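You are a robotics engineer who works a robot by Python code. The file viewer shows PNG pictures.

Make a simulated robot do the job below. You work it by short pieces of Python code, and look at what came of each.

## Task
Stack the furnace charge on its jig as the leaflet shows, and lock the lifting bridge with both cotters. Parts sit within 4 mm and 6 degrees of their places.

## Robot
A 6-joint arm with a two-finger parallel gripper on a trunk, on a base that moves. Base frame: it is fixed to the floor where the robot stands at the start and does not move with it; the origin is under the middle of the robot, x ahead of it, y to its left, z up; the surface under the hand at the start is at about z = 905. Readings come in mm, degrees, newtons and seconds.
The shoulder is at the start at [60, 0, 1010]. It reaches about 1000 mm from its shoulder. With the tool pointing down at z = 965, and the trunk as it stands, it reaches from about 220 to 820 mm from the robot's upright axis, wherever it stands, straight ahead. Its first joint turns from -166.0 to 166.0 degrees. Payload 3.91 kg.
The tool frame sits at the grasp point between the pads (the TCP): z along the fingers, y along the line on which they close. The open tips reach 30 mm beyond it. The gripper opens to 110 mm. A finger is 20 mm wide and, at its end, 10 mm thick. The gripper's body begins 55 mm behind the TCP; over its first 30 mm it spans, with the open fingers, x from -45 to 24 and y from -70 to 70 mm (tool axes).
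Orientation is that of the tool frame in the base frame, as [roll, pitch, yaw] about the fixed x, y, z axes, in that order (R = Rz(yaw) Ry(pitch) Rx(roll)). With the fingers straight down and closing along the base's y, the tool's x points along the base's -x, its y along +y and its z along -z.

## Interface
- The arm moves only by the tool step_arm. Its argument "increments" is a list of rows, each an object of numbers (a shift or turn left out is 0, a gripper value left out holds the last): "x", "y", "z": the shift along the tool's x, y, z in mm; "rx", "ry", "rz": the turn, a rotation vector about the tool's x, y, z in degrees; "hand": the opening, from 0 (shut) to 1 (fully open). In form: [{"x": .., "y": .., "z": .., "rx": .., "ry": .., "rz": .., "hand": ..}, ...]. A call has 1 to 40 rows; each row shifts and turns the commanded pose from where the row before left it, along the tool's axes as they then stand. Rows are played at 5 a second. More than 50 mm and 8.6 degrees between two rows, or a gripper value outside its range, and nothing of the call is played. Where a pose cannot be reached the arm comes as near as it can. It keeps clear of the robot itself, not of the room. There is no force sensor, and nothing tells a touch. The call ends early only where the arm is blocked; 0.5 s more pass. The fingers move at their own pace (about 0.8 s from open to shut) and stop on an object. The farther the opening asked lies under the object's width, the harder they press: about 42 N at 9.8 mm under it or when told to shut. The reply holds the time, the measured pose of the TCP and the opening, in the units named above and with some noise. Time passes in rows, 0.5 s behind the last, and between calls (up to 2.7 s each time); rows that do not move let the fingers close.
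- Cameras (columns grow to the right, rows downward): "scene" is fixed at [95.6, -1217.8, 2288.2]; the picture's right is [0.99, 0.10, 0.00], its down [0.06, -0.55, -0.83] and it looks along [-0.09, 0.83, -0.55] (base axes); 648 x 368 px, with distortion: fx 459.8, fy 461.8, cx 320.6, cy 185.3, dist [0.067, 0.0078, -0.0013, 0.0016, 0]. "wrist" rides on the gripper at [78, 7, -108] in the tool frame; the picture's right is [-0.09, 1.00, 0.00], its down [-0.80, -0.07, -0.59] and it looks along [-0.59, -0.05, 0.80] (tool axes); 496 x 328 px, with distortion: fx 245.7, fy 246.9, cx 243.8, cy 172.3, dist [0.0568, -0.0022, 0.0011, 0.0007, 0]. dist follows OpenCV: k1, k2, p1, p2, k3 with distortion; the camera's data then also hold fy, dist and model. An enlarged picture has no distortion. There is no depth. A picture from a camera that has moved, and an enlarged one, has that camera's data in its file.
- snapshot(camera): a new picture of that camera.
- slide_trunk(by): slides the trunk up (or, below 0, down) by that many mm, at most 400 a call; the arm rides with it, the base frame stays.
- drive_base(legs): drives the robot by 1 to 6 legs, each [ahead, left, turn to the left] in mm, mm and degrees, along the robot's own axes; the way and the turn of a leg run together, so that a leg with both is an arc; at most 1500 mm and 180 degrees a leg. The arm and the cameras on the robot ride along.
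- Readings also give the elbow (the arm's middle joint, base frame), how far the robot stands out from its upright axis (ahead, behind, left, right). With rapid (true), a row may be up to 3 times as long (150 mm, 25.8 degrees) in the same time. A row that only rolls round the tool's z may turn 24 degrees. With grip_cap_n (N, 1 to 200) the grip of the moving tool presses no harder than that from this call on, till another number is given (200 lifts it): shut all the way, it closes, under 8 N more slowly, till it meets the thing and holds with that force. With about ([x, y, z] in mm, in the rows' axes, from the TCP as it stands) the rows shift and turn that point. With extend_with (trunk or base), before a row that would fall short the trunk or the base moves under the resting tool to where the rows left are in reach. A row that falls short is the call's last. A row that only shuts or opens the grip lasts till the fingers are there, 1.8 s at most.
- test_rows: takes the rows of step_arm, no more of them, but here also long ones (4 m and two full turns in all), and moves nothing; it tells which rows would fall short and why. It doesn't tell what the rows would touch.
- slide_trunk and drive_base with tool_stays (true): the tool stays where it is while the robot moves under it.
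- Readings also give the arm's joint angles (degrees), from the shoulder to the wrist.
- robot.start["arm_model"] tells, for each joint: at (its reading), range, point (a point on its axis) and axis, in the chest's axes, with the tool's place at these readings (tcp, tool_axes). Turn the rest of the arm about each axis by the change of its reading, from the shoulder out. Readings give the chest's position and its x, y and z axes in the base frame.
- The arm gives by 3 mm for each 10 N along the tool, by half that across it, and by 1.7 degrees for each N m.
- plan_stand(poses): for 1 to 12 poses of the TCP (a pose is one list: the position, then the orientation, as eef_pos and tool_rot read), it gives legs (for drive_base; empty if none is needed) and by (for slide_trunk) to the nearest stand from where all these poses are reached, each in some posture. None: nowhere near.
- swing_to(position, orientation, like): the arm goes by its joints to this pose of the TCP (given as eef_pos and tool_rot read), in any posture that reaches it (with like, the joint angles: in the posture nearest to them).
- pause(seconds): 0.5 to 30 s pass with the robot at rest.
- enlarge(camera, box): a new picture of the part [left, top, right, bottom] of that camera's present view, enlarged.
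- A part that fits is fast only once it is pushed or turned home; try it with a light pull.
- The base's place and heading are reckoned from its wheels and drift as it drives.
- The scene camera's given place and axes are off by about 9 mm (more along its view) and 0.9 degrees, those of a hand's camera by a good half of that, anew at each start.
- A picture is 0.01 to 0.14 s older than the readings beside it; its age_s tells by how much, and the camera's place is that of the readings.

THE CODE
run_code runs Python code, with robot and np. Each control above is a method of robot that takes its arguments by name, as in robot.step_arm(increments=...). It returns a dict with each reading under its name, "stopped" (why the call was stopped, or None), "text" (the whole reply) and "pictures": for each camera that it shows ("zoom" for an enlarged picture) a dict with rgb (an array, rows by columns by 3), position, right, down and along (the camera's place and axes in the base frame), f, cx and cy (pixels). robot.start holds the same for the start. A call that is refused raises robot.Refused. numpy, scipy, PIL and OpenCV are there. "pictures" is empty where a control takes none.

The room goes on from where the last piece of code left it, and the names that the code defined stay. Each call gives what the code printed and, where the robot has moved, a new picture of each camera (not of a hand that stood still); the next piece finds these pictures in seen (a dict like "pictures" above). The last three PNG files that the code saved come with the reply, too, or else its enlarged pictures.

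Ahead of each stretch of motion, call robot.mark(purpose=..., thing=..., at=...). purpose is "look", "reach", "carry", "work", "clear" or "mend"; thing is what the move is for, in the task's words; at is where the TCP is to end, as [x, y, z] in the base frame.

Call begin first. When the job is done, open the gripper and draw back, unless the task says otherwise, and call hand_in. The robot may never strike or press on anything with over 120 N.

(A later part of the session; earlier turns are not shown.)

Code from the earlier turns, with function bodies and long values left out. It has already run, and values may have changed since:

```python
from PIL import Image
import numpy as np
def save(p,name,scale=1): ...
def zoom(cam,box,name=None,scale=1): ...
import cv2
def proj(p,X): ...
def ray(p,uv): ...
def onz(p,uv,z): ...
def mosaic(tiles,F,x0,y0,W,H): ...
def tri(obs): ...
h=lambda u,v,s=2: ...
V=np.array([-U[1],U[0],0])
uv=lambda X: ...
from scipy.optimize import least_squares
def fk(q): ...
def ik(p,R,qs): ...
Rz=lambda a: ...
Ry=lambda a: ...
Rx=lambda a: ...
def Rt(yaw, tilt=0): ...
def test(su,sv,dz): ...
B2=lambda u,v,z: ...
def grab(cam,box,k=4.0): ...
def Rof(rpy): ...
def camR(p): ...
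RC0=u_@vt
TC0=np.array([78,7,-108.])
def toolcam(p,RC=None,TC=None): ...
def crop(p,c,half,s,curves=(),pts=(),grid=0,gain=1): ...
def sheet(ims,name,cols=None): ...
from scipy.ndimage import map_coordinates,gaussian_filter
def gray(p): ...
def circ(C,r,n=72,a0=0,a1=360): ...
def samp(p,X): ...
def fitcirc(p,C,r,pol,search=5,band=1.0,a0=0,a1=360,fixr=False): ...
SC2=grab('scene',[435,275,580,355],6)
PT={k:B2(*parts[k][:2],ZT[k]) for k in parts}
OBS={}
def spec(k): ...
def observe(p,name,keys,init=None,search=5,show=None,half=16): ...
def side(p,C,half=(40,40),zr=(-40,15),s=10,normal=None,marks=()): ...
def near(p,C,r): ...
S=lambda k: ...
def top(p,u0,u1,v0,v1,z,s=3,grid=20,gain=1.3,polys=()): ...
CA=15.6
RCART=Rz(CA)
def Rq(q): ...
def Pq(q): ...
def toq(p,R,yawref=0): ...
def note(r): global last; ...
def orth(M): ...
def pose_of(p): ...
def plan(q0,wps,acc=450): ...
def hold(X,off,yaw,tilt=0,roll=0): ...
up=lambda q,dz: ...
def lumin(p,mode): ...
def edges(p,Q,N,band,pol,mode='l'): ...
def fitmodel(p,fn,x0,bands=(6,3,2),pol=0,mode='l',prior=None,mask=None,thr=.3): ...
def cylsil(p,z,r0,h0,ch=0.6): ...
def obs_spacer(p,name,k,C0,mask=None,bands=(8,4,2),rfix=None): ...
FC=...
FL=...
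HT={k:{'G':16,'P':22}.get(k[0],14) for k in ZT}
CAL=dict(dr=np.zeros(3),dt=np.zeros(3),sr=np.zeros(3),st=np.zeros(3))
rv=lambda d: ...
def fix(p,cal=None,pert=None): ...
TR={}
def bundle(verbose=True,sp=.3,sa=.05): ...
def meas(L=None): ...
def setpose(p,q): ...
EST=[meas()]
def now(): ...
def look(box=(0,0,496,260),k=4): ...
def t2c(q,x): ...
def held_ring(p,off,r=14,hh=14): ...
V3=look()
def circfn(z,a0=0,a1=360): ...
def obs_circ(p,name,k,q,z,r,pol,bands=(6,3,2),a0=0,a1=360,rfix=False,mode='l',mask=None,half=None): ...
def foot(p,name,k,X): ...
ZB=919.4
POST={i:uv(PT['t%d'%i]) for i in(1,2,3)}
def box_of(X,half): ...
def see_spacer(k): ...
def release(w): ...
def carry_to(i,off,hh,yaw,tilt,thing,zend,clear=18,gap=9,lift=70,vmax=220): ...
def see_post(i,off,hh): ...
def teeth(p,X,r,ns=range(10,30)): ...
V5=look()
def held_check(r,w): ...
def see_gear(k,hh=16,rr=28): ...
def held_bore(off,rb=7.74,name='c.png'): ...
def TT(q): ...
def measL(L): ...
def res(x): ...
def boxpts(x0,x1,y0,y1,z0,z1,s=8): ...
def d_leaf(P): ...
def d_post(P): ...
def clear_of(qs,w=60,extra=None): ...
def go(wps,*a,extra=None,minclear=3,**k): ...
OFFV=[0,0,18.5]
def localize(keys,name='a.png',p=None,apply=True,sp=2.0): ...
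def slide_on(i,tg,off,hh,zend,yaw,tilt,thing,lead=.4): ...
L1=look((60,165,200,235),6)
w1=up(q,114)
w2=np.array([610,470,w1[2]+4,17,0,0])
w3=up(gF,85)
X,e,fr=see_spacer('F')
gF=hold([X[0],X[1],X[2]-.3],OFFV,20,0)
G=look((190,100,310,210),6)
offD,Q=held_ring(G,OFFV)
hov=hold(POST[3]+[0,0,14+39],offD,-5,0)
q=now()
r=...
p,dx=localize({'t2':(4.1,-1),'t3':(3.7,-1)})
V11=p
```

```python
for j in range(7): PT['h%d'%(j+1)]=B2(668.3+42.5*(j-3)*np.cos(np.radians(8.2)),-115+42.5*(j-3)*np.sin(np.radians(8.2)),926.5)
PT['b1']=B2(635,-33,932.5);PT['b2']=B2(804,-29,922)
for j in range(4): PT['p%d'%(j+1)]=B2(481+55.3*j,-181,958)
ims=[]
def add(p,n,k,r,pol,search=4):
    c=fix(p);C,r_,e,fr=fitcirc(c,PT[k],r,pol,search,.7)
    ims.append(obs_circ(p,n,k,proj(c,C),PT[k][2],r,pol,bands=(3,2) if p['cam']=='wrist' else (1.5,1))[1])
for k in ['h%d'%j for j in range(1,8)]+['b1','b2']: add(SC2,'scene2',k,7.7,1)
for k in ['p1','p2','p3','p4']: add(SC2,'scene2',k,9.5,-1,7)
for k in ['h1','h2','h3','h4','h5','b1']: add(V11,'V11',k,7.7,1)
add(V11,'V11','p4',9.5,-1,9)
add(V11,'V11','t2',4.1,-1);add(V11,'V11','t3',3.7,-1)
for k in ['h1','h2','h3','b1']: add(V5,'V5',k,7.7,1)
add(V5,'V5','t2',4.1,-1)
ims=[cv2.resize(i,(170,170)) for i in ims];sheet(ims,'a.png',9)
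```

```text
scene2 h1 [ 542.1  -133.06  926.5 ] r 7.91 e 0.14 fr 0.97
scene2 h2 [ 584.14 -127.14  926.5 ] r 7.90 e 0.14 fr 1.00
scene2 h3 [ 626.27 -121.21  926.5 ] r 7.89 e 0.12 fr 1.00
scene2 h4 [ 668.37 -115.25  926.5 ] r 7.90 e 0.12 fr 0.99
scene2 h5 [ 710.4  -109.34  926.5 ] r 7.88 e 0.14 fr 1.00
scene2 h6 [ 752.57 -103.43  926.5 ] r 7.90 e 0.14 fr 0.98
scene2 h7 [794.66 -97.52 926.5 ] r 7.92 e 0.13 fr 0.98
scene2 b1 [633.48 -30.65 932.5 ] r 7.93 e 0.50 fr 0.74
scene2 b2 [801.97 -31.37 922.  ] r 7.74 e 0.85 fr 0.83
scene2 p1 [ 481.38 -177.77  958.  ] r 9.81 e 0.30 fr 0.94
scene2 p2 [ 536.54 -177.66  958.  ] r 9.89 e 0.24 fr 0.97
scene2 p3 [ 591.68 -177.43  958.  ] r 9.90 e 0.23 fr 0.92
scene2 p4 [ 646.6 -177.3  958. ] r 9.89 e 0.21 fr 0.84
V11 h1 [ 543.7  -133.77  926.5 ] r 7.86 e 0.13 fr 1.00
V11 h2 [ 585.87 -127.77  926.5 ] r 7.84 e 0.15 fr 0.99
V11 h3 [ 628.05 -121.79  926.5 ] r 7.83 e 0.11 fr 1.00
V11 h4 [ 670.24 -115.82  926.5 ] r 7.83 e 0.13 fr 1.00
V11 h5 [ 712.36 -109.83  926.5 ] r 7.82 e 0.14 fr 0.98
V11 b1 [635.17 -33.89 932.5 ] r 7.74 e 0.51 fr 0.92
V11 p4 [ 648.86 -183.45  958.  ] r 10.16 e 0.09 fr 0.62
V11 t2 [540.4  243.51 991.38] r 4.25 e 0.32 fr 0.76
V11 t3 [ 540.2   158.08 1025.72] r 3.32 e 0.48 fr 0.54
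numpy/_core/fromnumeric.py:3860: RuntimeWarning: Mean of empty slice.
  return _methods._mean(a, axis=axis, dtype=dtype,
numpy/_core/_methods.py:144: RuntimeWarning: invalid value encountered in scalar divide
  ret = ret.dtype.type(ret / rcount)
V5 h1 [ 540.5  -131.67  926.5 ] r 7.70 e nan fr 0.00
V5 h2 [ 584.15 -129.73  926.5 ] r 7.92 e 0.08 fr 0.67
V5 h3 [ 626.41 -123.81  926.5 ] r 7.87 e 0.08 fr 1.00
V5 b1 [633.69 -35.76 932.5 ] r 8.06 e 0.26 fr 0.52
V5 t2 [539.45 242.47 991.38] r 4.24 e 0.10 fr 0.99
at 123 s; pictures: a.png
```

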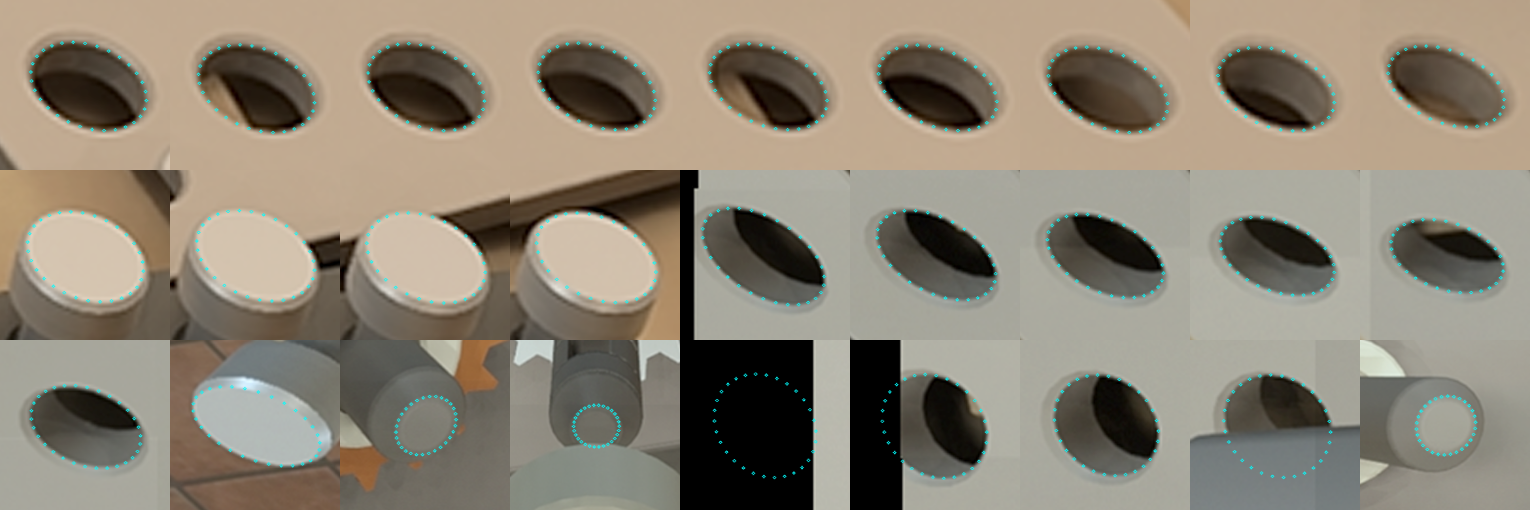

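```python
for k in ('h1','b1'): del OBS['V5']['uv'][k]
import inspect
def bundle(verbose=True,sp=.8,sa=.1,show=None):
    keys=sorted({k for o in OBS.values() for k in o['uv']});views=[n for n in OBS if OBS[n]['p'].get('cam')=='wrist']
    P0={k:PT[k].copy() for k in keys}
    def un(x):
        cal=dict(dr=x[:3],dt=x[3:6],sr=x[6:9],st=x[9:12]);P=dict(zip(keys,x[16:16+3*len(keys)].reshape(-1,3)))
        return cal,x[12:16],P,dict(zip(views,x[16+3*len(keys):].reshape(-1,6)))
    def f(x,parts=False):
        cal,(w,e,z0,rs),P,pe=un(x);out={}
        out['prior']=np.r_[cal['dr']/.5,cal['dt']/4,cal['sr']/.9,cal['st']/20,(w-9.3)/.5,(e-.5)/.5,(rs-14)/.03]
        for n,o in OBS.items():
            c=fix(o['p'],cal,pe.get(n));ks=list(o['uv'])
            out[n]=((proj(c,[P[k] for k in ks])-np.array([o['uv'][k] for k in ks]))/(.3 if n.startswith('scene') else .6)).ravel()
            if o.get('sz'): out[n+'sz']=np.array([(rs/s-np.linalg.norm(P[k]-c['position']))/(0.004*rs/s) for k,s in o['sz'].items()])
        out['pert']=np.concatenate([np.r_[pe[n][:3]/sp,pe[n][3:]/sa] for n in views])
        out['flat']=np.array([(P[k][2]-z0-HT[k])/.3 for k in keys if k in HT]+[(P[k][2]-P['h4'][2])/.3 for k in keys if k[0]=='h']+[(P[k][2]-P['p4'][2])/.3 for k in keys if k[0]=='p']+[(np.linalg.norm(P['b1']-P['b2'])-170)/.3])
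        out['weak']=np.concatenate([(P[k]-P0[k])/30 for k in keys])
        fr=[];RCc=rv(cal['dr'])@RC0
        for p,op,s,sx,q in FC:
            c=toolcam(p,RCc,TC0+cal['dt']);fr+=list((proj(c,[sx*w,s*(op/2+e),29.7])-q)/1.5)
        for p,op,s,sx,q in FL:
            c=toolcam(p,RCc,TC0+cal['dt']);a,b=proj(c,[[sx*w,s*(op/2+e),29.7],[sx*w,s*(op/2+e),-20]]);d=(b-a)/np.linalg.norm(b-a);fr.append((d[0]*(q[1]-a[1])-d[1]*(q[0]-a[0]))/2)
        out['fing']=np.array(fr)
        return out if parts else np.concatenate(list(out.values()))
    x0=np.r_[CAL['dr'],CAL['dt'],CAL['sr'],CAL['st'],9.6,.6,911.7,14,np.concatenate([PT[k] for k in keys]),np.zeros(6*len(views))]
    s=least_squares(f,x0,loss='soft_l1',x_scale='jac',max_nfev=40)
    cal,ex,P,pe=un(s.x);CAL.update(cal);PT.update({k:v.copy() for k,v in P.items()});TR['z0']=ex[2];TR['pe']=pe
    with np.printoptions(precision=2):
        print('cal',cal,'w,e,z0,rs',ex)
        print({n:round(float(np.abs(v).max()),1) for n,v in f(s.x,True).items()})
        for k in keys:
            if show is None or k[0] in show: print(k,uv(P[k]))
tgt=POST[3].copy()
bundle(show='hbptfP')
POST={i:uv(PT['t%d'%i]) for i in(1,2,3)}
r=slide_on(3,tgt,offD,14,ZB+30,-5,0,'sixth spacer')
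q=now();held_check(r,26.5)
robot.mark(purpose='clear',thing='sixth spacer',at=list(Pq(up(q,85))))
release(40)
d=uv(PT['h7'])-uv(PT['h1']);yawP=np.degrees(np.arctan2(d[1],d[0]));print(yawP)
OFFP=[0,0,19.0]   # the holes' fitted rim lies 1 mm under the plate's top
gP=hold(uv(PT['h4']),OFFP,yawP,0)
robot.mark(purpose='reach',thing='holed plate',at=list(Pq(gP)))
w1=up(q,110);w2=np.array([590,20,w1[2]-8,2,0,0]);w3=up(gP,95)
r=go([(w1,200,26,None),(w2,220,70,60),(w3,220,45,None),(up(gP,42),120,0,None)],wide=True)
V12=look();save(V12,'b.png',.7)
zoom('scene',[400,205,480,270],'c.png',1)
```

```text
cal {'dr': array([ 0.03, -0.33, -0.12]), 'dt': array([ 7.2 ,  0.54, -2.53]), 'sr': array([ 0.01, -0.58,  0.48]), 'st': array([ -1.78,  26.46, -15.92])} w,e,z0,rs [  9.62   0.64 912.15  14.  ]
{'prior': 1.8, 'scene': 0.9, 'V0': 1.7, 'V0sz': 0.2, 'V1': 0.2, 'V1sz': 0.2, 'V2': 0.2, 'V2sz': 0.2, 'V3': 0.4, 'V4': 0.2, 'V8': 0.1, 'scene2': 0.3, 'V11': 1.5, 'V5': 0.1, 'pert': 1.1, 'flat': 0.2, 'weak': 0.1, 'fing': 0.6}
P1 [585.16 660.96 934.19]
P2 [802.17 636.1  934.1 ]
PO [678.96 608.51 934.14]
b1 [632.92 -32.91 934.6 ]
b2 [802.51 -32.2  922.81]
f1 [538.84 328.09 919.67]
f2 [539.3  242.99 919.53]
f3 [539.67 157.95 919.5 ]
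h1 [ 542.61 -134.15  926.89]
h2 [ 584.73 -128.13  926.88]
h3 [ 626.88 -122.14  926.89]
h4 [ 669.03 -116.11  926.89]
h5 [ 711.12 -110.11  926.88]
h6 [ 753.37 -104.11  926.89]
h7 [795.52 -98.12 926.89]
p1 [ 480.48 -180.91  960.86]
p2 [ 535.6  -180.71  960.86]
p3 [ 590.71 -180.38  960.86]
p4 [ 645.68 -180.13  960.86]
t1 [ 538.69  328.   1026.07]
t2 [539.21 242.9  991.82]
t3 [ 539.51  157.78 1025.9 ]
clear of leaflet 131, posts 6
t 124.5 aim [539.97 158.49 982.47  -5.     0.     0.  ] read-aim [-0.64 -0.29  1.75 -0.06 -0.14  0.14] grip 26.6 j [ 15.  37.   0.  96.   0.  47. -10.]
8.1071474688812
clear of leaflet 91, posts 12
t 129.4 aim [ 669.03 -116.11  987.89    8.11    0.      0.  ] read-aim [-0.99  0.66  1.83 -0.47 -0.14 -0.14] grip 59.5 j [ 34.  64.   0.  39.   0.  76. -42.]
at 129 s; pictures: scene, wrist, b.png, c.png
```

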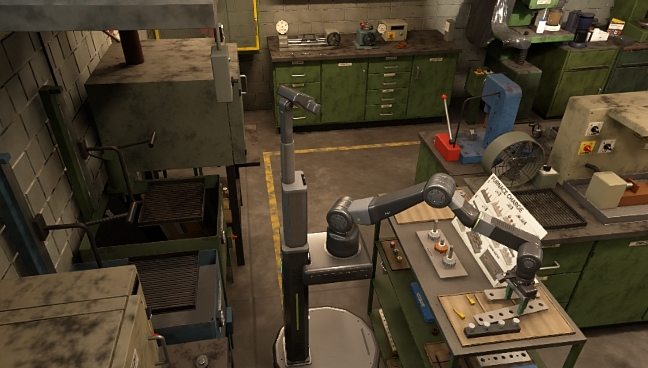

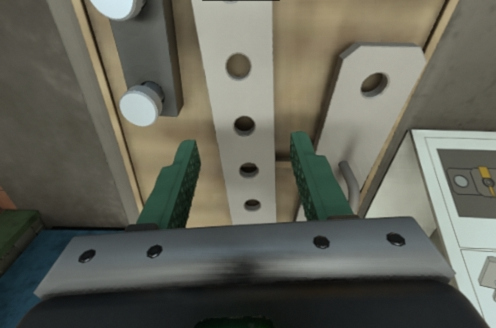

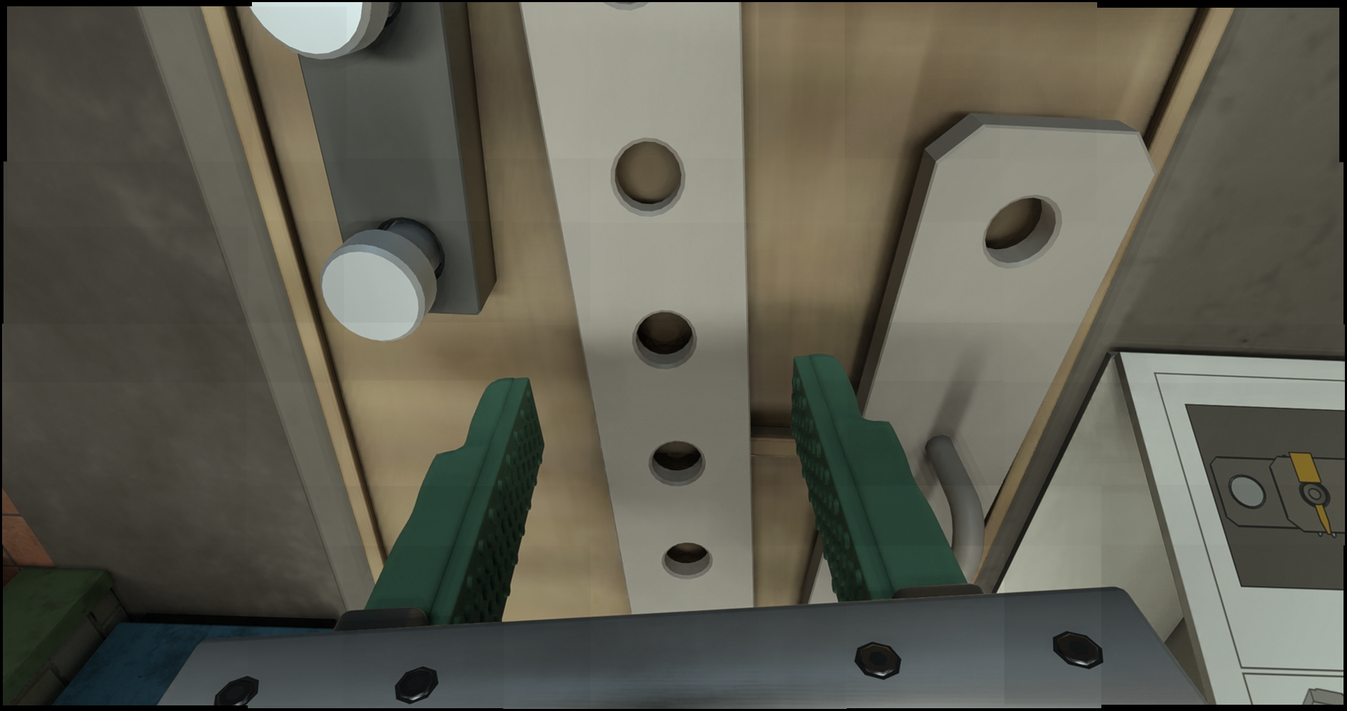

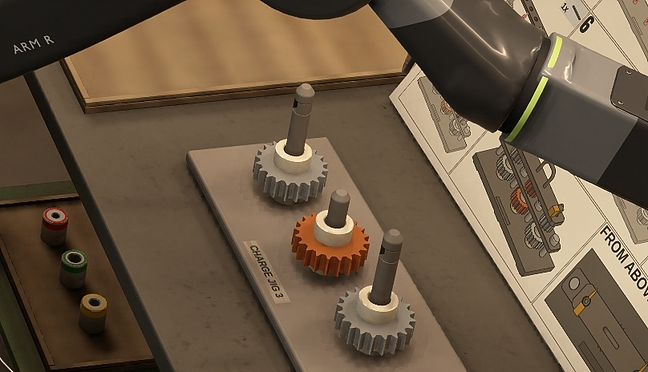

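```python
ims=[];c=fix(V12);HH={}
for k,q_ in {'h3':(648,176),'h4':(665,339),'h5':(677,463),'h6':(687,560)}.items():
    C,im=obs_circ(V12,None,k,np.array(q_)/.7,927.7,8.6,1,bands=(3,1.5,1.5));ims.append(im);HH[k]=uv(C)
C,im=obs_circ(V12,None,'b1',np.array([1021,231])/.7,935.4,8.6,1,bands=(3,1.5,1.5));ims.append(im)
C,im=obs_circ(V12,'V12','p4',np.array([373,294])/.7,960.9,9.8,-1,bands=(4,2));ims.append(im)
sheet(ims,'a.png')
print([round(np.linalg.norm(HH[a]-HH[b]),2) for a,b in(('h3','h4'),('h4','h5'),('h5','h6'))])
for q_ in [(521,5),(632,612),(741,5),(753,605)]: print(uv(onz(c,np.array(q_)/.7,927.7)))
n=np.array([np.cos(np.radians(CA+yawP+90)),np.sin(np.radians(CA+yawP+90)),0])
c2=fix(SC2)
ims=[side(c2,PT['h6']-n*23+[0,0,.8],(40,40),(-25,15),8,normal=n),side(c2,B2(660,-33-25.5,933.5),(60,60),(-25,45),6,normal=V),side(c2,near(c2,PT['p1'],11),(20,20),(-55,15),8)]
sheet(ims,'b.png')
```

```text
None h3 [ 625.2  -121.67  927.7 ] r 8.22 e 0.92 fr 0.52
None h4 [ 668.11 -115.49  927.7 ] r 8.60 e 0.52 fr 0.59
None h5 [ 709.83 -109.59  927.7 ] r 8.75 e 0.33 fr 0.76
None h6 [ 750.58 -103.59  927.7 ] r 7.83 e 0.09 fr 1.00
None b1 [631.58 -32.48 935.4 ] r 8.60 e 0.40 fr 0.69
V12 p4 [ 644.68 -179.31  960.9 ] r 9.91 e 0.12 fr 1.00
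[np.float64(43.35), np.float64(42.13), np.float64(41.19)]
[ 593.1 -149.3  927.7]
[ 778.5 -122.   927.7]
[ 590.8 -103.7  927.7]
[772.3 -77.8 927.7]
at 129 s; pictures: a.png
```

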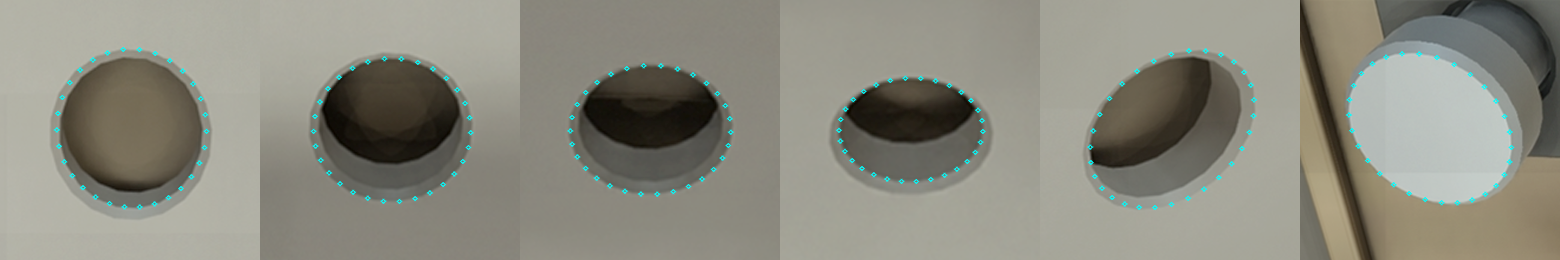

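```python
from scipy.optimize import minimize
def plateR(x): return Rz(x[3])@Ry(x[4])@Rx(x[5])
def plate_pts(xs,half=None,span=None,ro=8.8,ri=7.8):
    a=np.radians(np.arange(0,360,6));D=np.stack([np.cos(a),np.sin(a),0*a],1);P=[];N=[]
    for x in xs:
        P+=[np.array([x,0,0])+ro*D,np.array([x,0,-1.])+ri*D];N+=[D,D]
    return np.vstack(P),np.vstack(N)
def fitpose(c,P,N,x0,free=(0,1,2,3,4),pri=(5,5,3,2,1,1),sm=(2.5,1.2,.6),search=3):
    """pose x=(u,v,z,yaw,pitch,roll) in cart axes; brighter along N"""
    g0=np.log(np.asarray(c['rgb'],float).mean(2)+20);x=np.array(x0,float);x0=x.copy();free=list(free)
    def W(x,Q): return (x[:3]+Q@plateR(x).T)@RCART.T
    for n,s in enumerate(sm):
        g=gaussian_filter(g0,s);e=s*1.0
        def score(x):
            a=proj(c,W(x,P));b=proj(c,W(x,P+.1*N))-a;b/=np.linalg.norm(b,axis=1,keepdims=True)
            I=lambda q:map_coordinates(g,[q[:,1],q[:,0]],order=1,mode='nearest')
            return -np.tanh((I(a+e*b)-I(a-e*b))/.12).mean()+.002*(((x-x0)/np.array(pri))**2).sum()
        if n==0 and search:
            gr=np.arange(-search,search+.01,.4);x=min((x+[i,j,0,0,0,0] for i in gr for j in gr),key=score)
        def f(y): z=x.copy();z[free]=y;return score(z)
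        y0=x[free];s_=minimize(f,y0,method='Nelder-Mead',options=dict(initial_simplex=np.vstack([y0,y0+np.eye(len(y0))*.35]),xatol=.005,fatol=1e-6,maxfev=2000));x[free]=s_.x
    with np.printoptions(precision=2): print('pose',x,'score %.2f'%-s_.fun)
    return x,proj(c,W(x,P))
P_,N_=plate_pts([-42.5,0,42.5,85])
xP,Q=fitpose(c,P_,N_,np.r_[uv(PT['h4'])+[-1,.5,1],yawP,0,0],free=(0,1,2,3))
sheet([crop(c,proj(c,RCART@(xP[:3]+plateR(xP)@[x,0,0])),62,2.5,pts=Q[::3],gain=1.3) for x in(-42.5,0,42.5,85)],'a.png')
for q_ in [(521,5),(632,612),(741,5),(753,605)]: print(plateR(xP).T@(uv(onz(c,np.array(q_)/.7,xP[2]))-xP[:3]))
ims=[side(c2,PT['h6']-n*22+[0,0,.8],(25,25),(-25,15),8,normal=n),side(c2,B2(660,-33-25,933.5),(40,40),(-25,45),6,normal=V),side(c2,near(c2,PT['p1'],11),(20,20),(-55,15),8)]
sheet(ims,'b.png')
```

```text
pose [ 668.07 -115.65  927.25    8.26    0.      0.  ] score 0.83
[-79.  -22.6   0. ]
[108.9 -22.3   0. ]
[-74.7  22.9   0. ]
[109.1  22.5   0. ]
at 129 s; pictures: a.png, b.png
```

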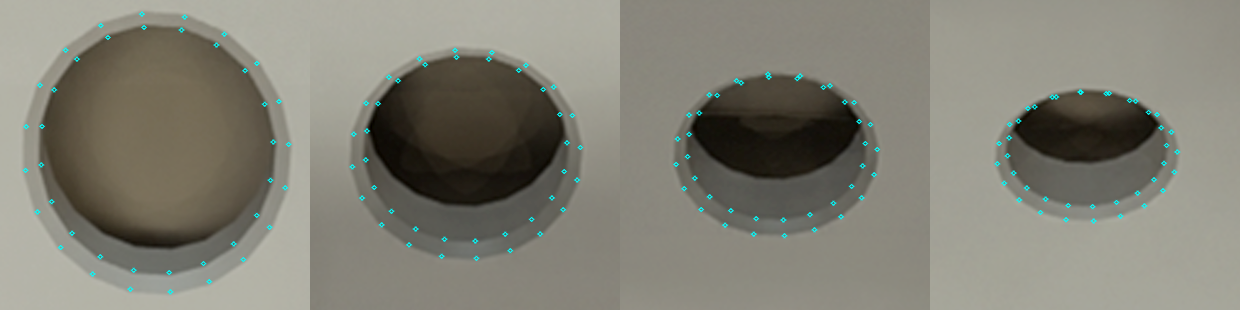

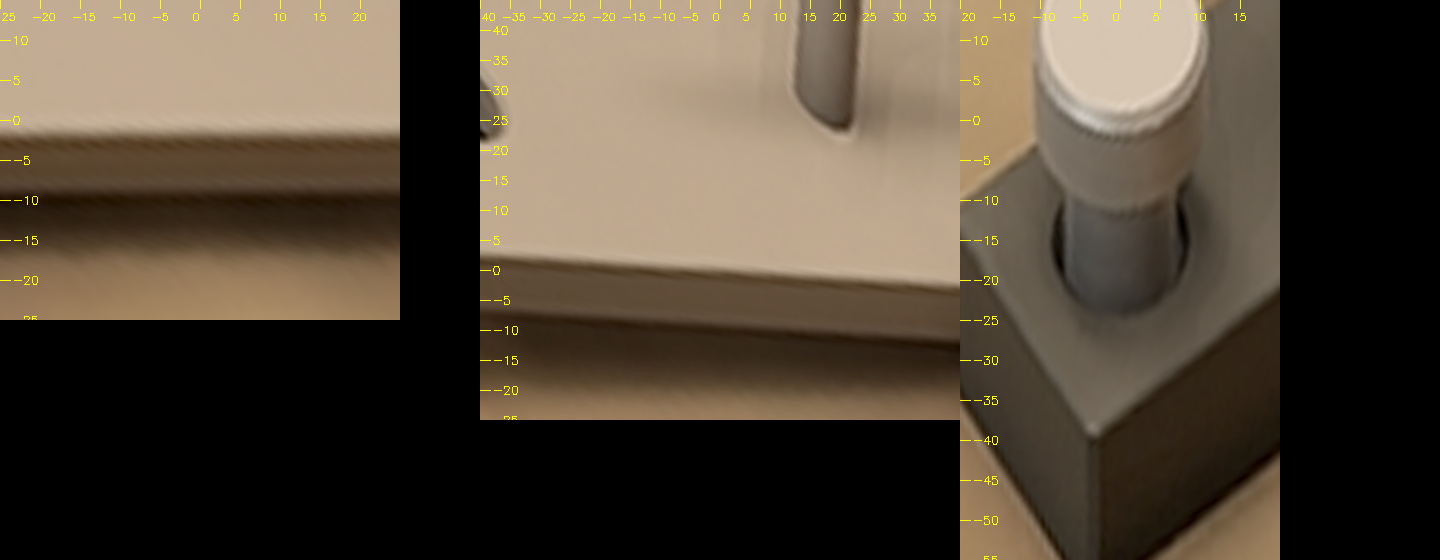

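```python
OFFP=np.array([0,0,18.5])
gP=hold(xP[:3]+[0,0,.2],OFFP,xP[3],0)
r=go([(up(gP,12),80,5,None),(gP,50,0,None)],post=[{'hand':0}],cap=200)
print(r['grip_width'])
def held_plate(xs,off,free=(0,1,2,3),name='a.png',p=None,pitch0=0):
    p=p or look();c=fix(p);q=p['q']
    P_,N_=plate_pts(xs)
    x,Q=fitpose(c,P_,N_,np.r_[t2c(q,off),q[3],q[4]+pitch0,q[5]],free=free,pri=(3,3,3,1,2,1))
    o=(RCART.T@Rq(q)).T@(x[:3]-q[:3])
    with np.printoptions(precision=2): print('held at',o,'angles to the hand',x[3:]-q[3:])
    if name: sheet([crop(c,proj(c,RCART@(x[:3]+plateR(x)@[a,0,0])),75,1.7,pts=Q[::3],gain=1.3) for a in xs],name)
    return p,x,o
p,x,offP=held_plate([-42.5,0,42.5],OFFP,free=(0,1,2,3,4))
assert 41<r['grip_width']<47
PLATE=boxpts(-146,146,-23,23,18.5,26.5,8)
q=now();hov=hold([POST[2][0]+48,POST[2][1],1026+8+16],offP,90.3,0)
w=[(up(q,95),160,40,None),(np.array([612,15,hov[2]+2,44,0,0]),190,90,None),(hov,190,0,None)]
qs=go(w,extra=PLATE,dry=True)
E=np.array([(q_[:3]+PLATE@(RCART.T@Rq(q_)).T) for q_ in qs]);print('plate to posts',min(d_post(e) for e in E))
for q_,e in list(zip(qs,E))[::2]: print(q_, e[:,2].min().round(0))
```

```text
clear of leaflet 79, posts 219
t 131.7 aim [ 668.07 -115.65  945.95    8.26    0.      0.  ] read-aim [ 1.27  0.64  0.48 -0.11  0.08  0.24] grip 45.8 j [ 34.  67.   0.  40.   0.  73. -43.]
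45.8
pose [ 667.13 -115.63  929.06    8.13    0.49    0.07] score 0.81
held at [ 1.32  0.   17.03] angles to the hand [-0.1   0.46  0.  ]
clear of leaflet -11, posts 17
17 rows: every row is in reach
plate to posts 21.357265977409316
[ 668.4 -115.5  946.1    8.2    0.     0.1] 920.0
[ 668.4 -115.5  979.9    8.2    0.     0.1] 953.0
[ 662.8 -102.5 1040.4   11.8    0.     0.1] 1014.0
[ 642.1  -54.7 1054.1   24.9    0.     0. ] 1028.0
[ 623.    -4.5 1063.1   38.1    0.     0. ] 1037.0
[ 609.3   52.6 1067.7   51.3    0.     0. ] 1041.0
[ 601.   116.4 1068.1   64.5    0.     0. ] 1042.0
[ 594.   181.7 1067.6   77.7    0.     0. ] 1041.0
[ 588.   236.7 1067.1   88.8    0.     0. ] 1041.0
at 132 s; pictures: scene, wrist, a.png
```

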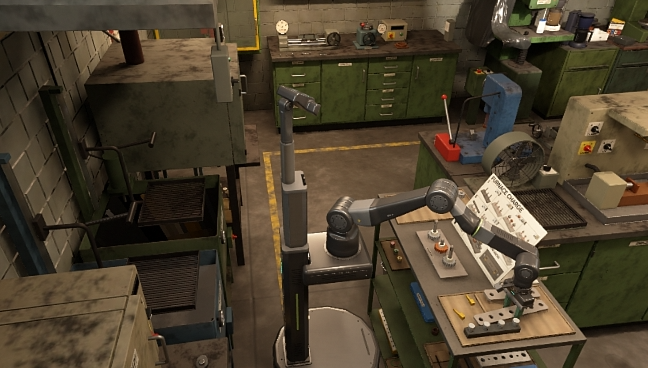

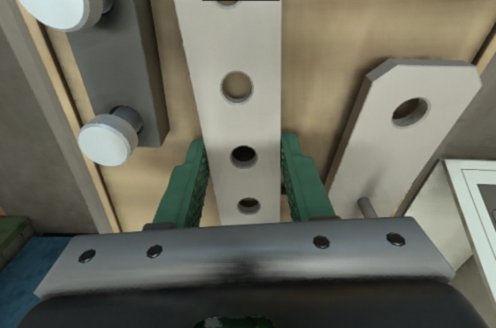

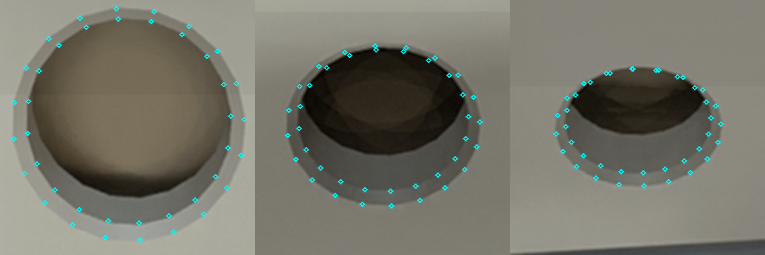

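```python
hov=hold([POST[2][0]+46,POST[2][1],1026+8+18],offP,90.3,0)
w=[(q+[0,0,75,0,0,0],160,35,None),(np.array([572,-55,hov[2]+2,28,0,0]),190,70,None),(hov+[-4,-110,2,-16,0,0],190,60,None),(hov,190,0,None)]
qs=go(w,extra=PLATE,dry=True)
E=np.array([(q_[:3]+PLATE@(RCART.T@Rq(q_)).T) for q_ in qs]);dp=min(d_post(e) for e in E);print('plate to posts',dp)
assert dp>12
robot.mark(purpose='carry',thing='holed plate',at=list(Pq(hold([POST[2][0],POST[2][1],ZB+52],offP,90.3,0))))
r=go(w,extra=PLATE,minclear=14)
V13,x,offP2=held_plate([-42.5,0,42.5],offP,free=(0,1,2,3,4))
save(V13,'b.png',.7)
zoom('scene',[400,190,500,290],'c.png',1.5)
```

```text
clear of leaflet 26, posts 15
17 rows: every row is in reach
plate to posts 20.331531912532157
clear of leaflet 26, posts 15
t 136.0 aim [ 585.2   244.22 1069.03   90.3     0.      0.  ] read-aim [-0.48 -0.83  2.4   0.18 -0.2   0.07] grip 46.1 j [  4.  30.   0.  88.   0.  61. -94.]
pose [ 584.91  242.46 1053.22   90.32    0.31    0.04] score 0.61
held at [ 1.3   0.   17.25] angles to the hand [-0.09  0.43  0.  ]
at 136 s; pictures: scene, wrist, a.png, b.png, c.png
```

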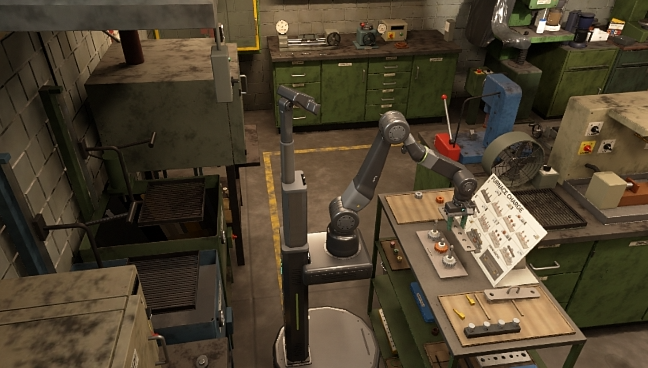

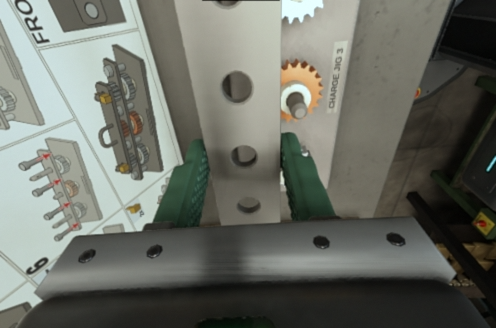

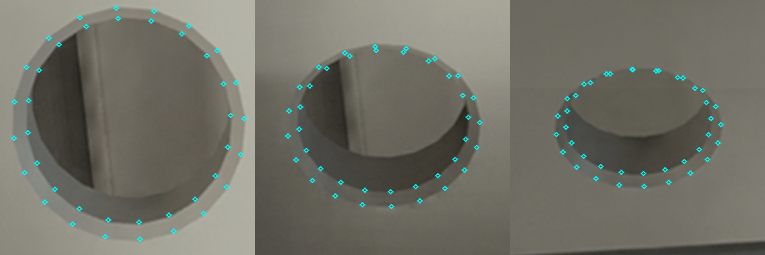

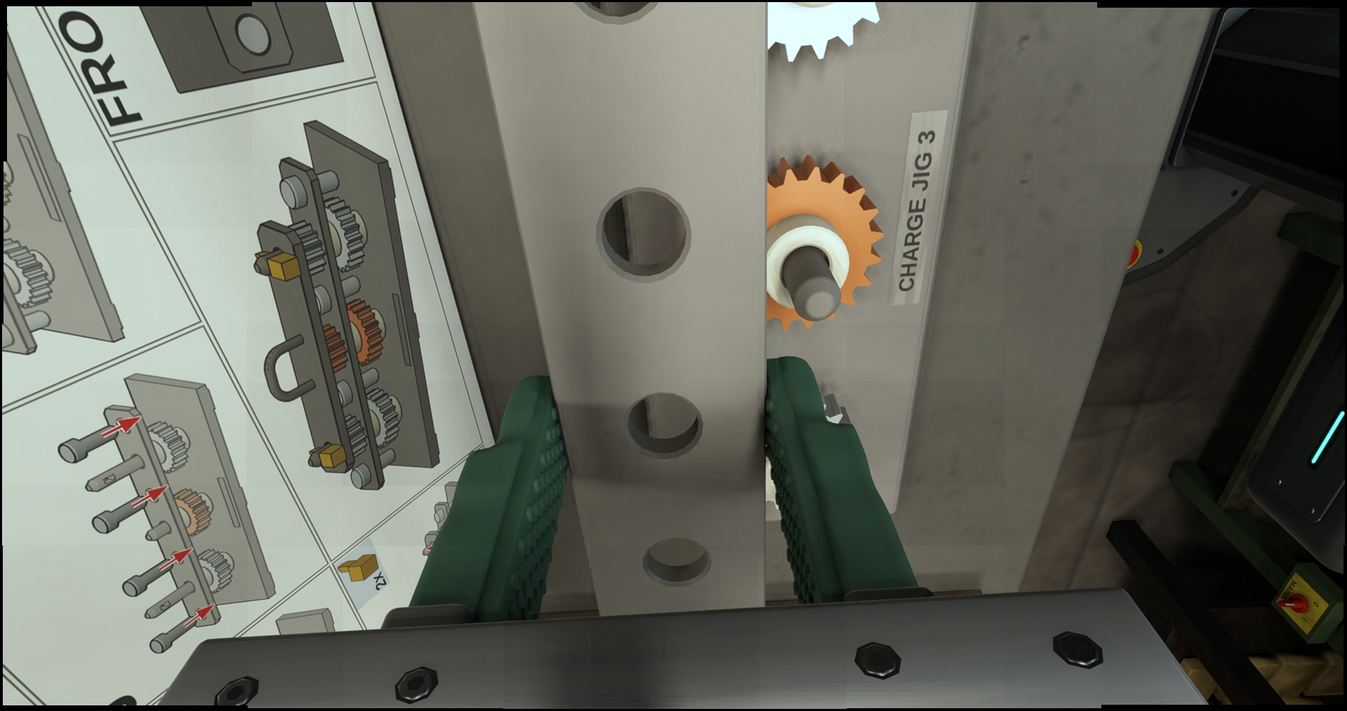

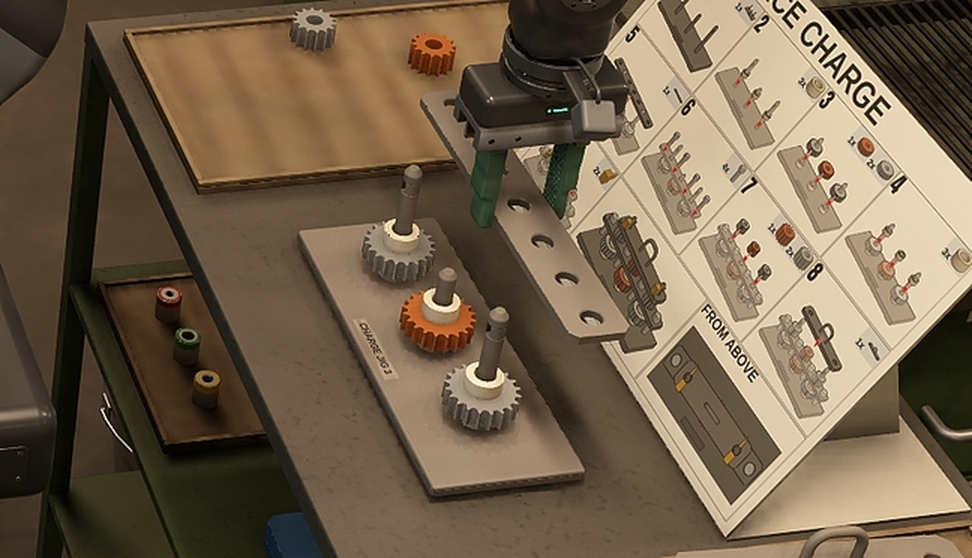

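```python
ZB=919.55;ZTOP={1:1026.0,2:991.8,3:1026.0}
REF=fix(V3,None,TR['pe']['V3'])
def patch_match(p,c,uc,vc,z=ZB,hu=12,hv=14,ref=None,srch=5):
    s=8
    A=top(ref or REF,uc-hu,uc+hu,vc-hv,vc+hv,z,s,1000,1).mean(2).astype(np.float32)
    B=top(c,uc-hu-srch,uc+hu+srch,vc-hv-srch,vc+hv+srch,z,s,1000,1).mean(2).astype(np.float32)
    R_=cv2.matchTemplate(B,A,cv2.TM_CCOEFF_NORMED);j,i=np.unravel_index(R_.argmax(),R_.shape)
    du=i/s-srch;dv=-(j/s-srch)
    return proj(c,B2(uc+du,vc+dv,z)),(du,dv,round(float(R_.max()),2))
c=fix(V13)
sheet([top(REF,470,570,130,360,ZB,4,20,1.1),top(c,470,570,130,360,ZB,4,20,1.1)],'a.png')
for vc in (218,243,268): print(patch_match(V13,c,491,vc,hu=9,hv=12)[1])
C,im=obs_circ(V13,None,'t2',np.array([820,304])/.7,ZTOP[2],4.1,-1);print(POST)
def edge_u(cc,vs,u0,z,pol=0,band=2.0):
    o=[]
    for v_ in vs:
        us=np.arange(u0-band,u0+band,.05);pr=np.mean([samp(cc,np.array([B2(u_,v_+d,z) for u_ in us])) for d in np.linspace(-4,4,9)],0)
        g=gaussian_filter(np.gradient(pr),3);o.append(us[np.argmax(np.abs(g) if pol==0 else pol*g)])
    return np.array(o)
vs=np.array([180,200,290,320,350,375])
with np.printoptions(precision=2): print(edge_u(REF,vs,479.5,ZB,band=3),edge_u(c,vs,479.5,ZB,band=3))
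```

```text
(np.float64(-0.25), np.float64(1.375), 0.98)
(np.float64(-0.25), np.float64(1.375), 0.99)
(np.float64(-0.25), np.float64(1.375), 0.98)
None t2 [539.14 244.08 991.8 ] r 4.16 e 0.20 fr 0.96
{1: array([ 538.7,  328. , 1026.1]), 2: array([539.2, 242.9, 991.8]), 3: array([ 539.5,  157.8, 1025.9])}
[480.8  480.75 480.4  480.2  480.05 480.  ] [481.2  481.15 480.9  480.75 480.65 480.6 ]
at 136 s; pictures: a.png
```

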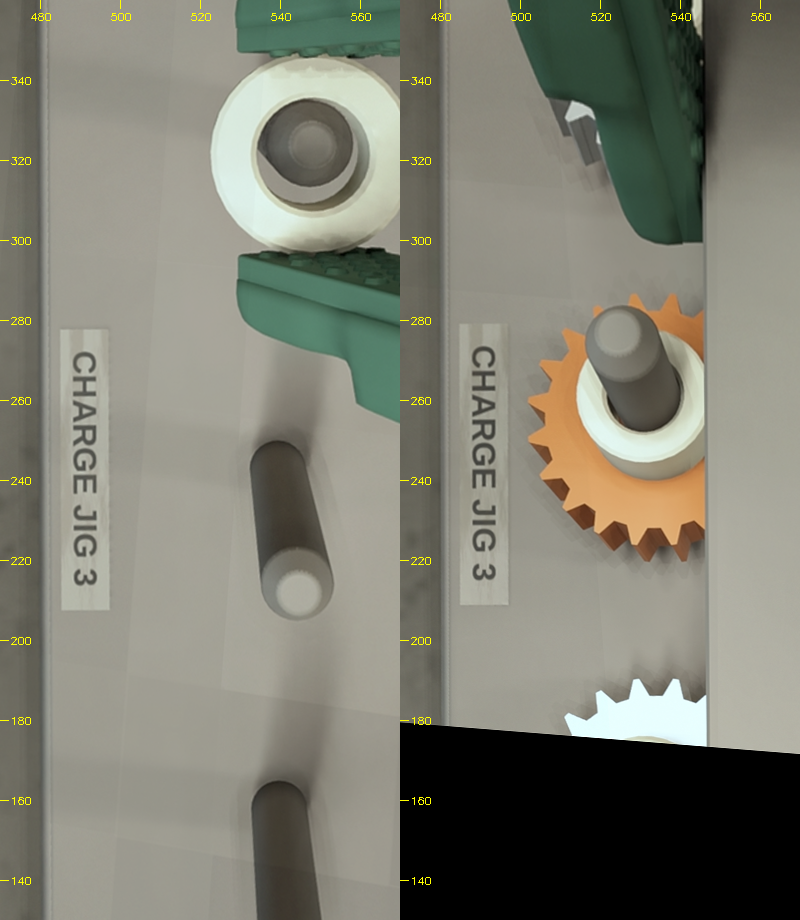

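```python
EST[0]=now()+[.1,-1.25,0,.05,0,0]
offP=np.array([1.3,0,17.2]);YP=90.27+.09
Pp=lambda zb:hold([POST[2][0]-.05,POST[2][1],zb+8],offP,YP,-.2)
a=Pp(1044);b=Pp(1026+7)
r=go([(a,100,9,None),(b,60,0,None)],extra=PLATE)
V14=look();c=fix(V14)
for vc in (218,243,268): print(patch_match(V14,c,489,vc,hu=6,hv=12,srch=3.5)[1])
with np.printoptions(precision=2): print(edge_u(c,vs,480,ZB,band=3), t2c(now(),offP),now())
save(V14,'b.png',.6)
zoom('scene',[415,210,485,275],'c.png',1.5)
```

```text
clear of leaflet 115, posts 40
t 137.2 aim [ 539.15  244.14 1058.2    90.36   -0.2     0.  ] read-aim [ 0.39  0.04 -1.44  0.13  0.01  0.09] grip 46.1 j [  4.  27.   0.  97.   0.  56. -95.]
(np.float64(-1.375), np.float64(1.375), 0.98)
(np.float64(-1.375), np.float64(1.625), 0.98)
(np.float64(-1.25), np.float64(1.75), 0.97)
[479.6  479.55 479.2  477.   482.95 477.  ] [ 539.27  242.91 1040.57] [ 539.27  244.15 1057.77   90.4    -0.2     0.03]
at 137 s; pictures: scene, wrist, b.png, c.png
```

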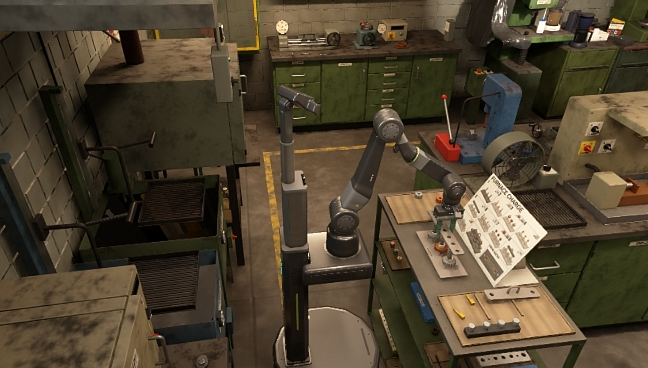

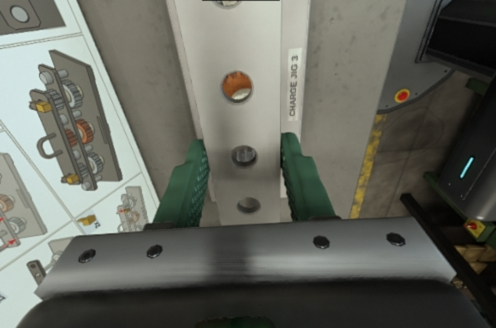

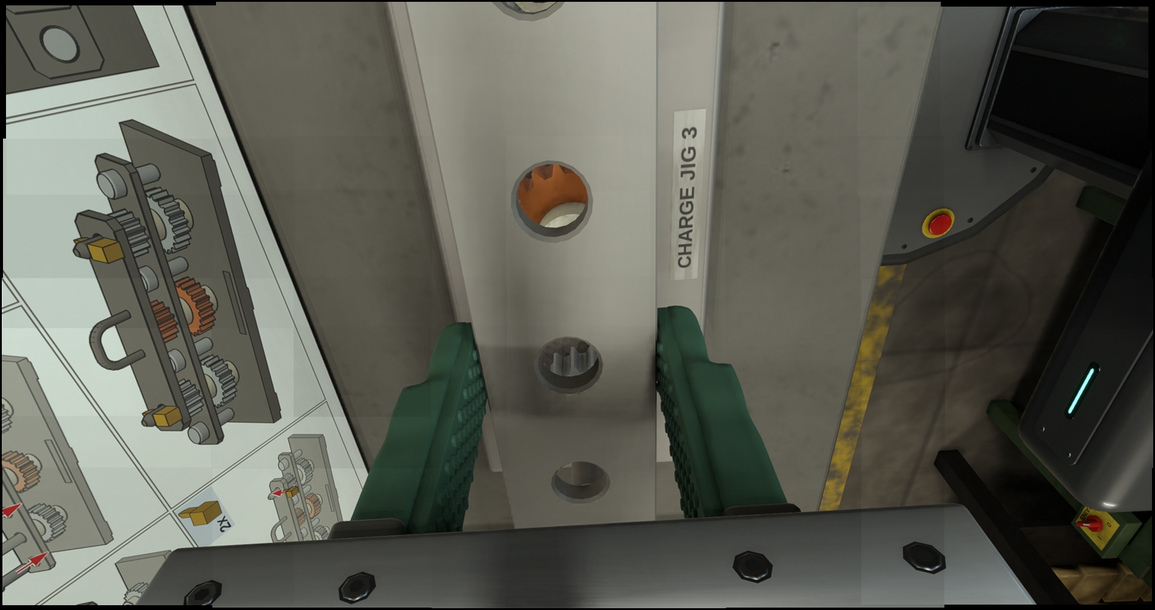

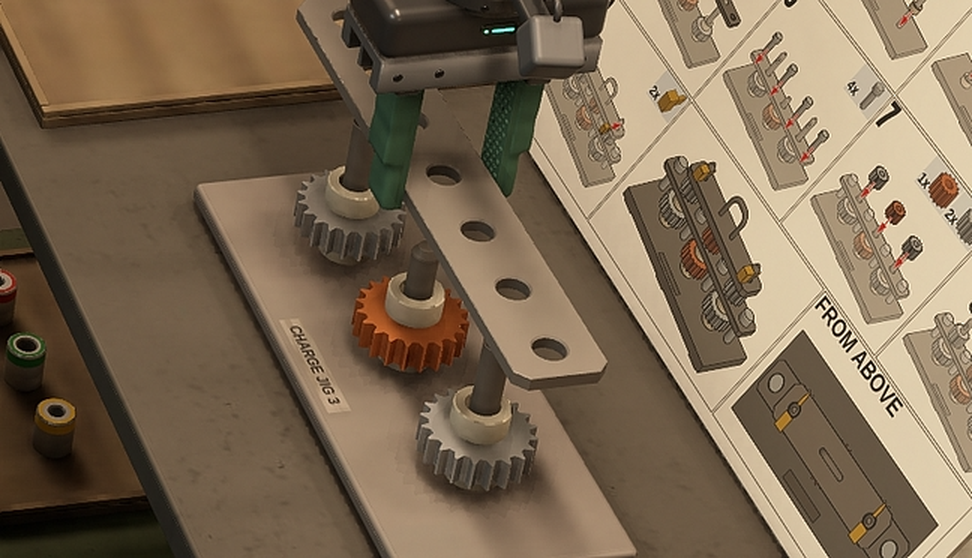

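```python
EST[0]=now()+[1.0,-.8,-1.0,0,0,0]
r=go([(Pp(1028.5),30,2,None),(Pp(1026-17),35,0,None)],extra=PLATE)
V15,x,o=held_plate([-42.5,0,42.5],offP,free=(0,1,2,3,4),name=None)
zoom('scene',[415,210,485,275],'c.png',1.5)
```

```text
clear of leaflet 136, posts 20
t 138.4 aim [ 539.15  244.14 1034.2    90.36   -0.2     0.  ] read-aim [-1.22  0.18  0.32  0.03  0.13  0.01] grip 46.1 j [  4.  29.   0.  98.   0.  53. -94.]
pose [ 538.79  242.96 1017.02   90.29    0.21    0.  ] score 0.63
held at [ 1.28  0.   17.28] angles to the hand [-0.08  0.37  0.  ]
at 138 s; pictures: scene, wrist, c.png
```

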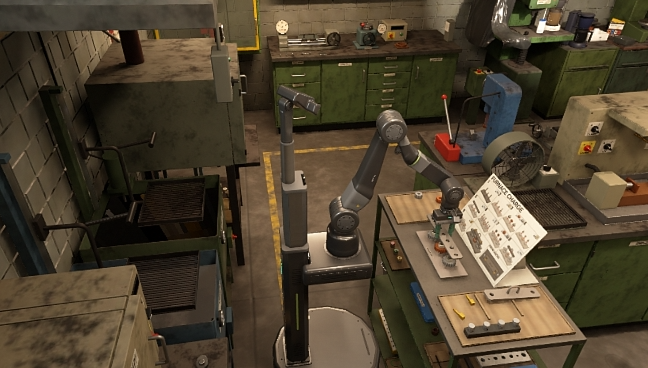

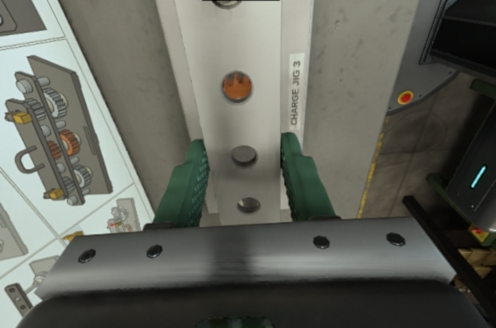

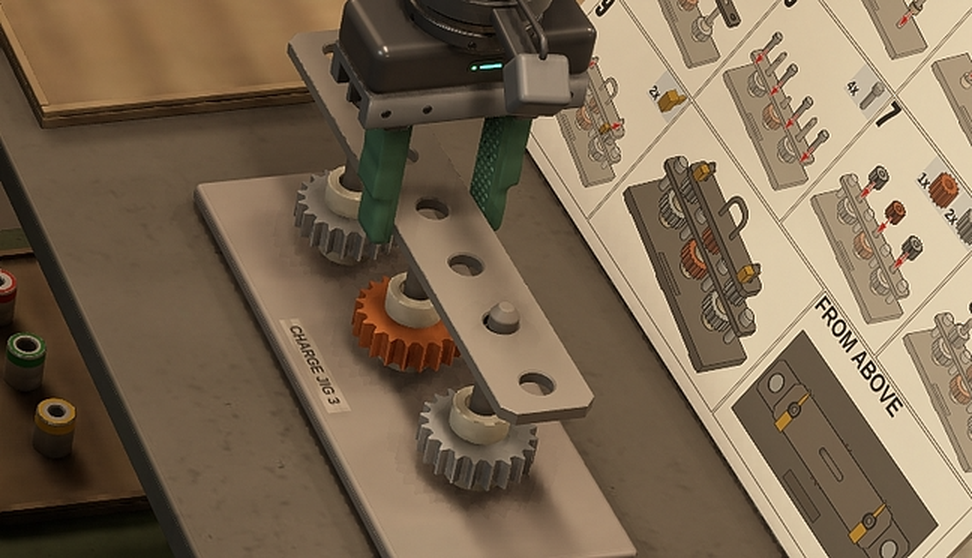

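```python
r=go([(Pp(996),80,3,None),(Pp(982),45,3,None),(Pp(ZB+52),70,3,None),(Pp(ZB+44+.2),30,0,None)],extra=PLATE)
V16=look()
zoom('scene',[415,210,485,275],'c.png',1.5)
c=fix(V16)
for vc in (218,243,268): print(patch_match(V16,c,489,vc,hu=6,hv=12,srch=3.5)[1])
_,x,o=held_plate([-42.5],offP,free=(0,1,2),name=None,p=V16,pitch0=.4)
```

```text
clear of leaflet 114, posts 16
t 139.7 aim [539.15 244.14 988.95  90.36  -0.2    0.  ] read-aim [-0.89  1.12  0.61  0.05  0.22  0.1 ] grip 46.1 j [  4.  34.   0. 101.   0.  46. -94.]
(np.float64(0.125), np.float64(0.25), 0.97)
(np.float64(0.25), np.float64(0.25), 0.96)
(np.float64(0.125), np.float64(0.125), 0.58)
pose [538.8  243.04 972.71  90.37   0.27   0.03] score 0.75
held at [ 1.48  0.09 16.42] angles to the hand [0.  0.4 0. ]
at 140 s; pictures: scene, wrist, c.png
```

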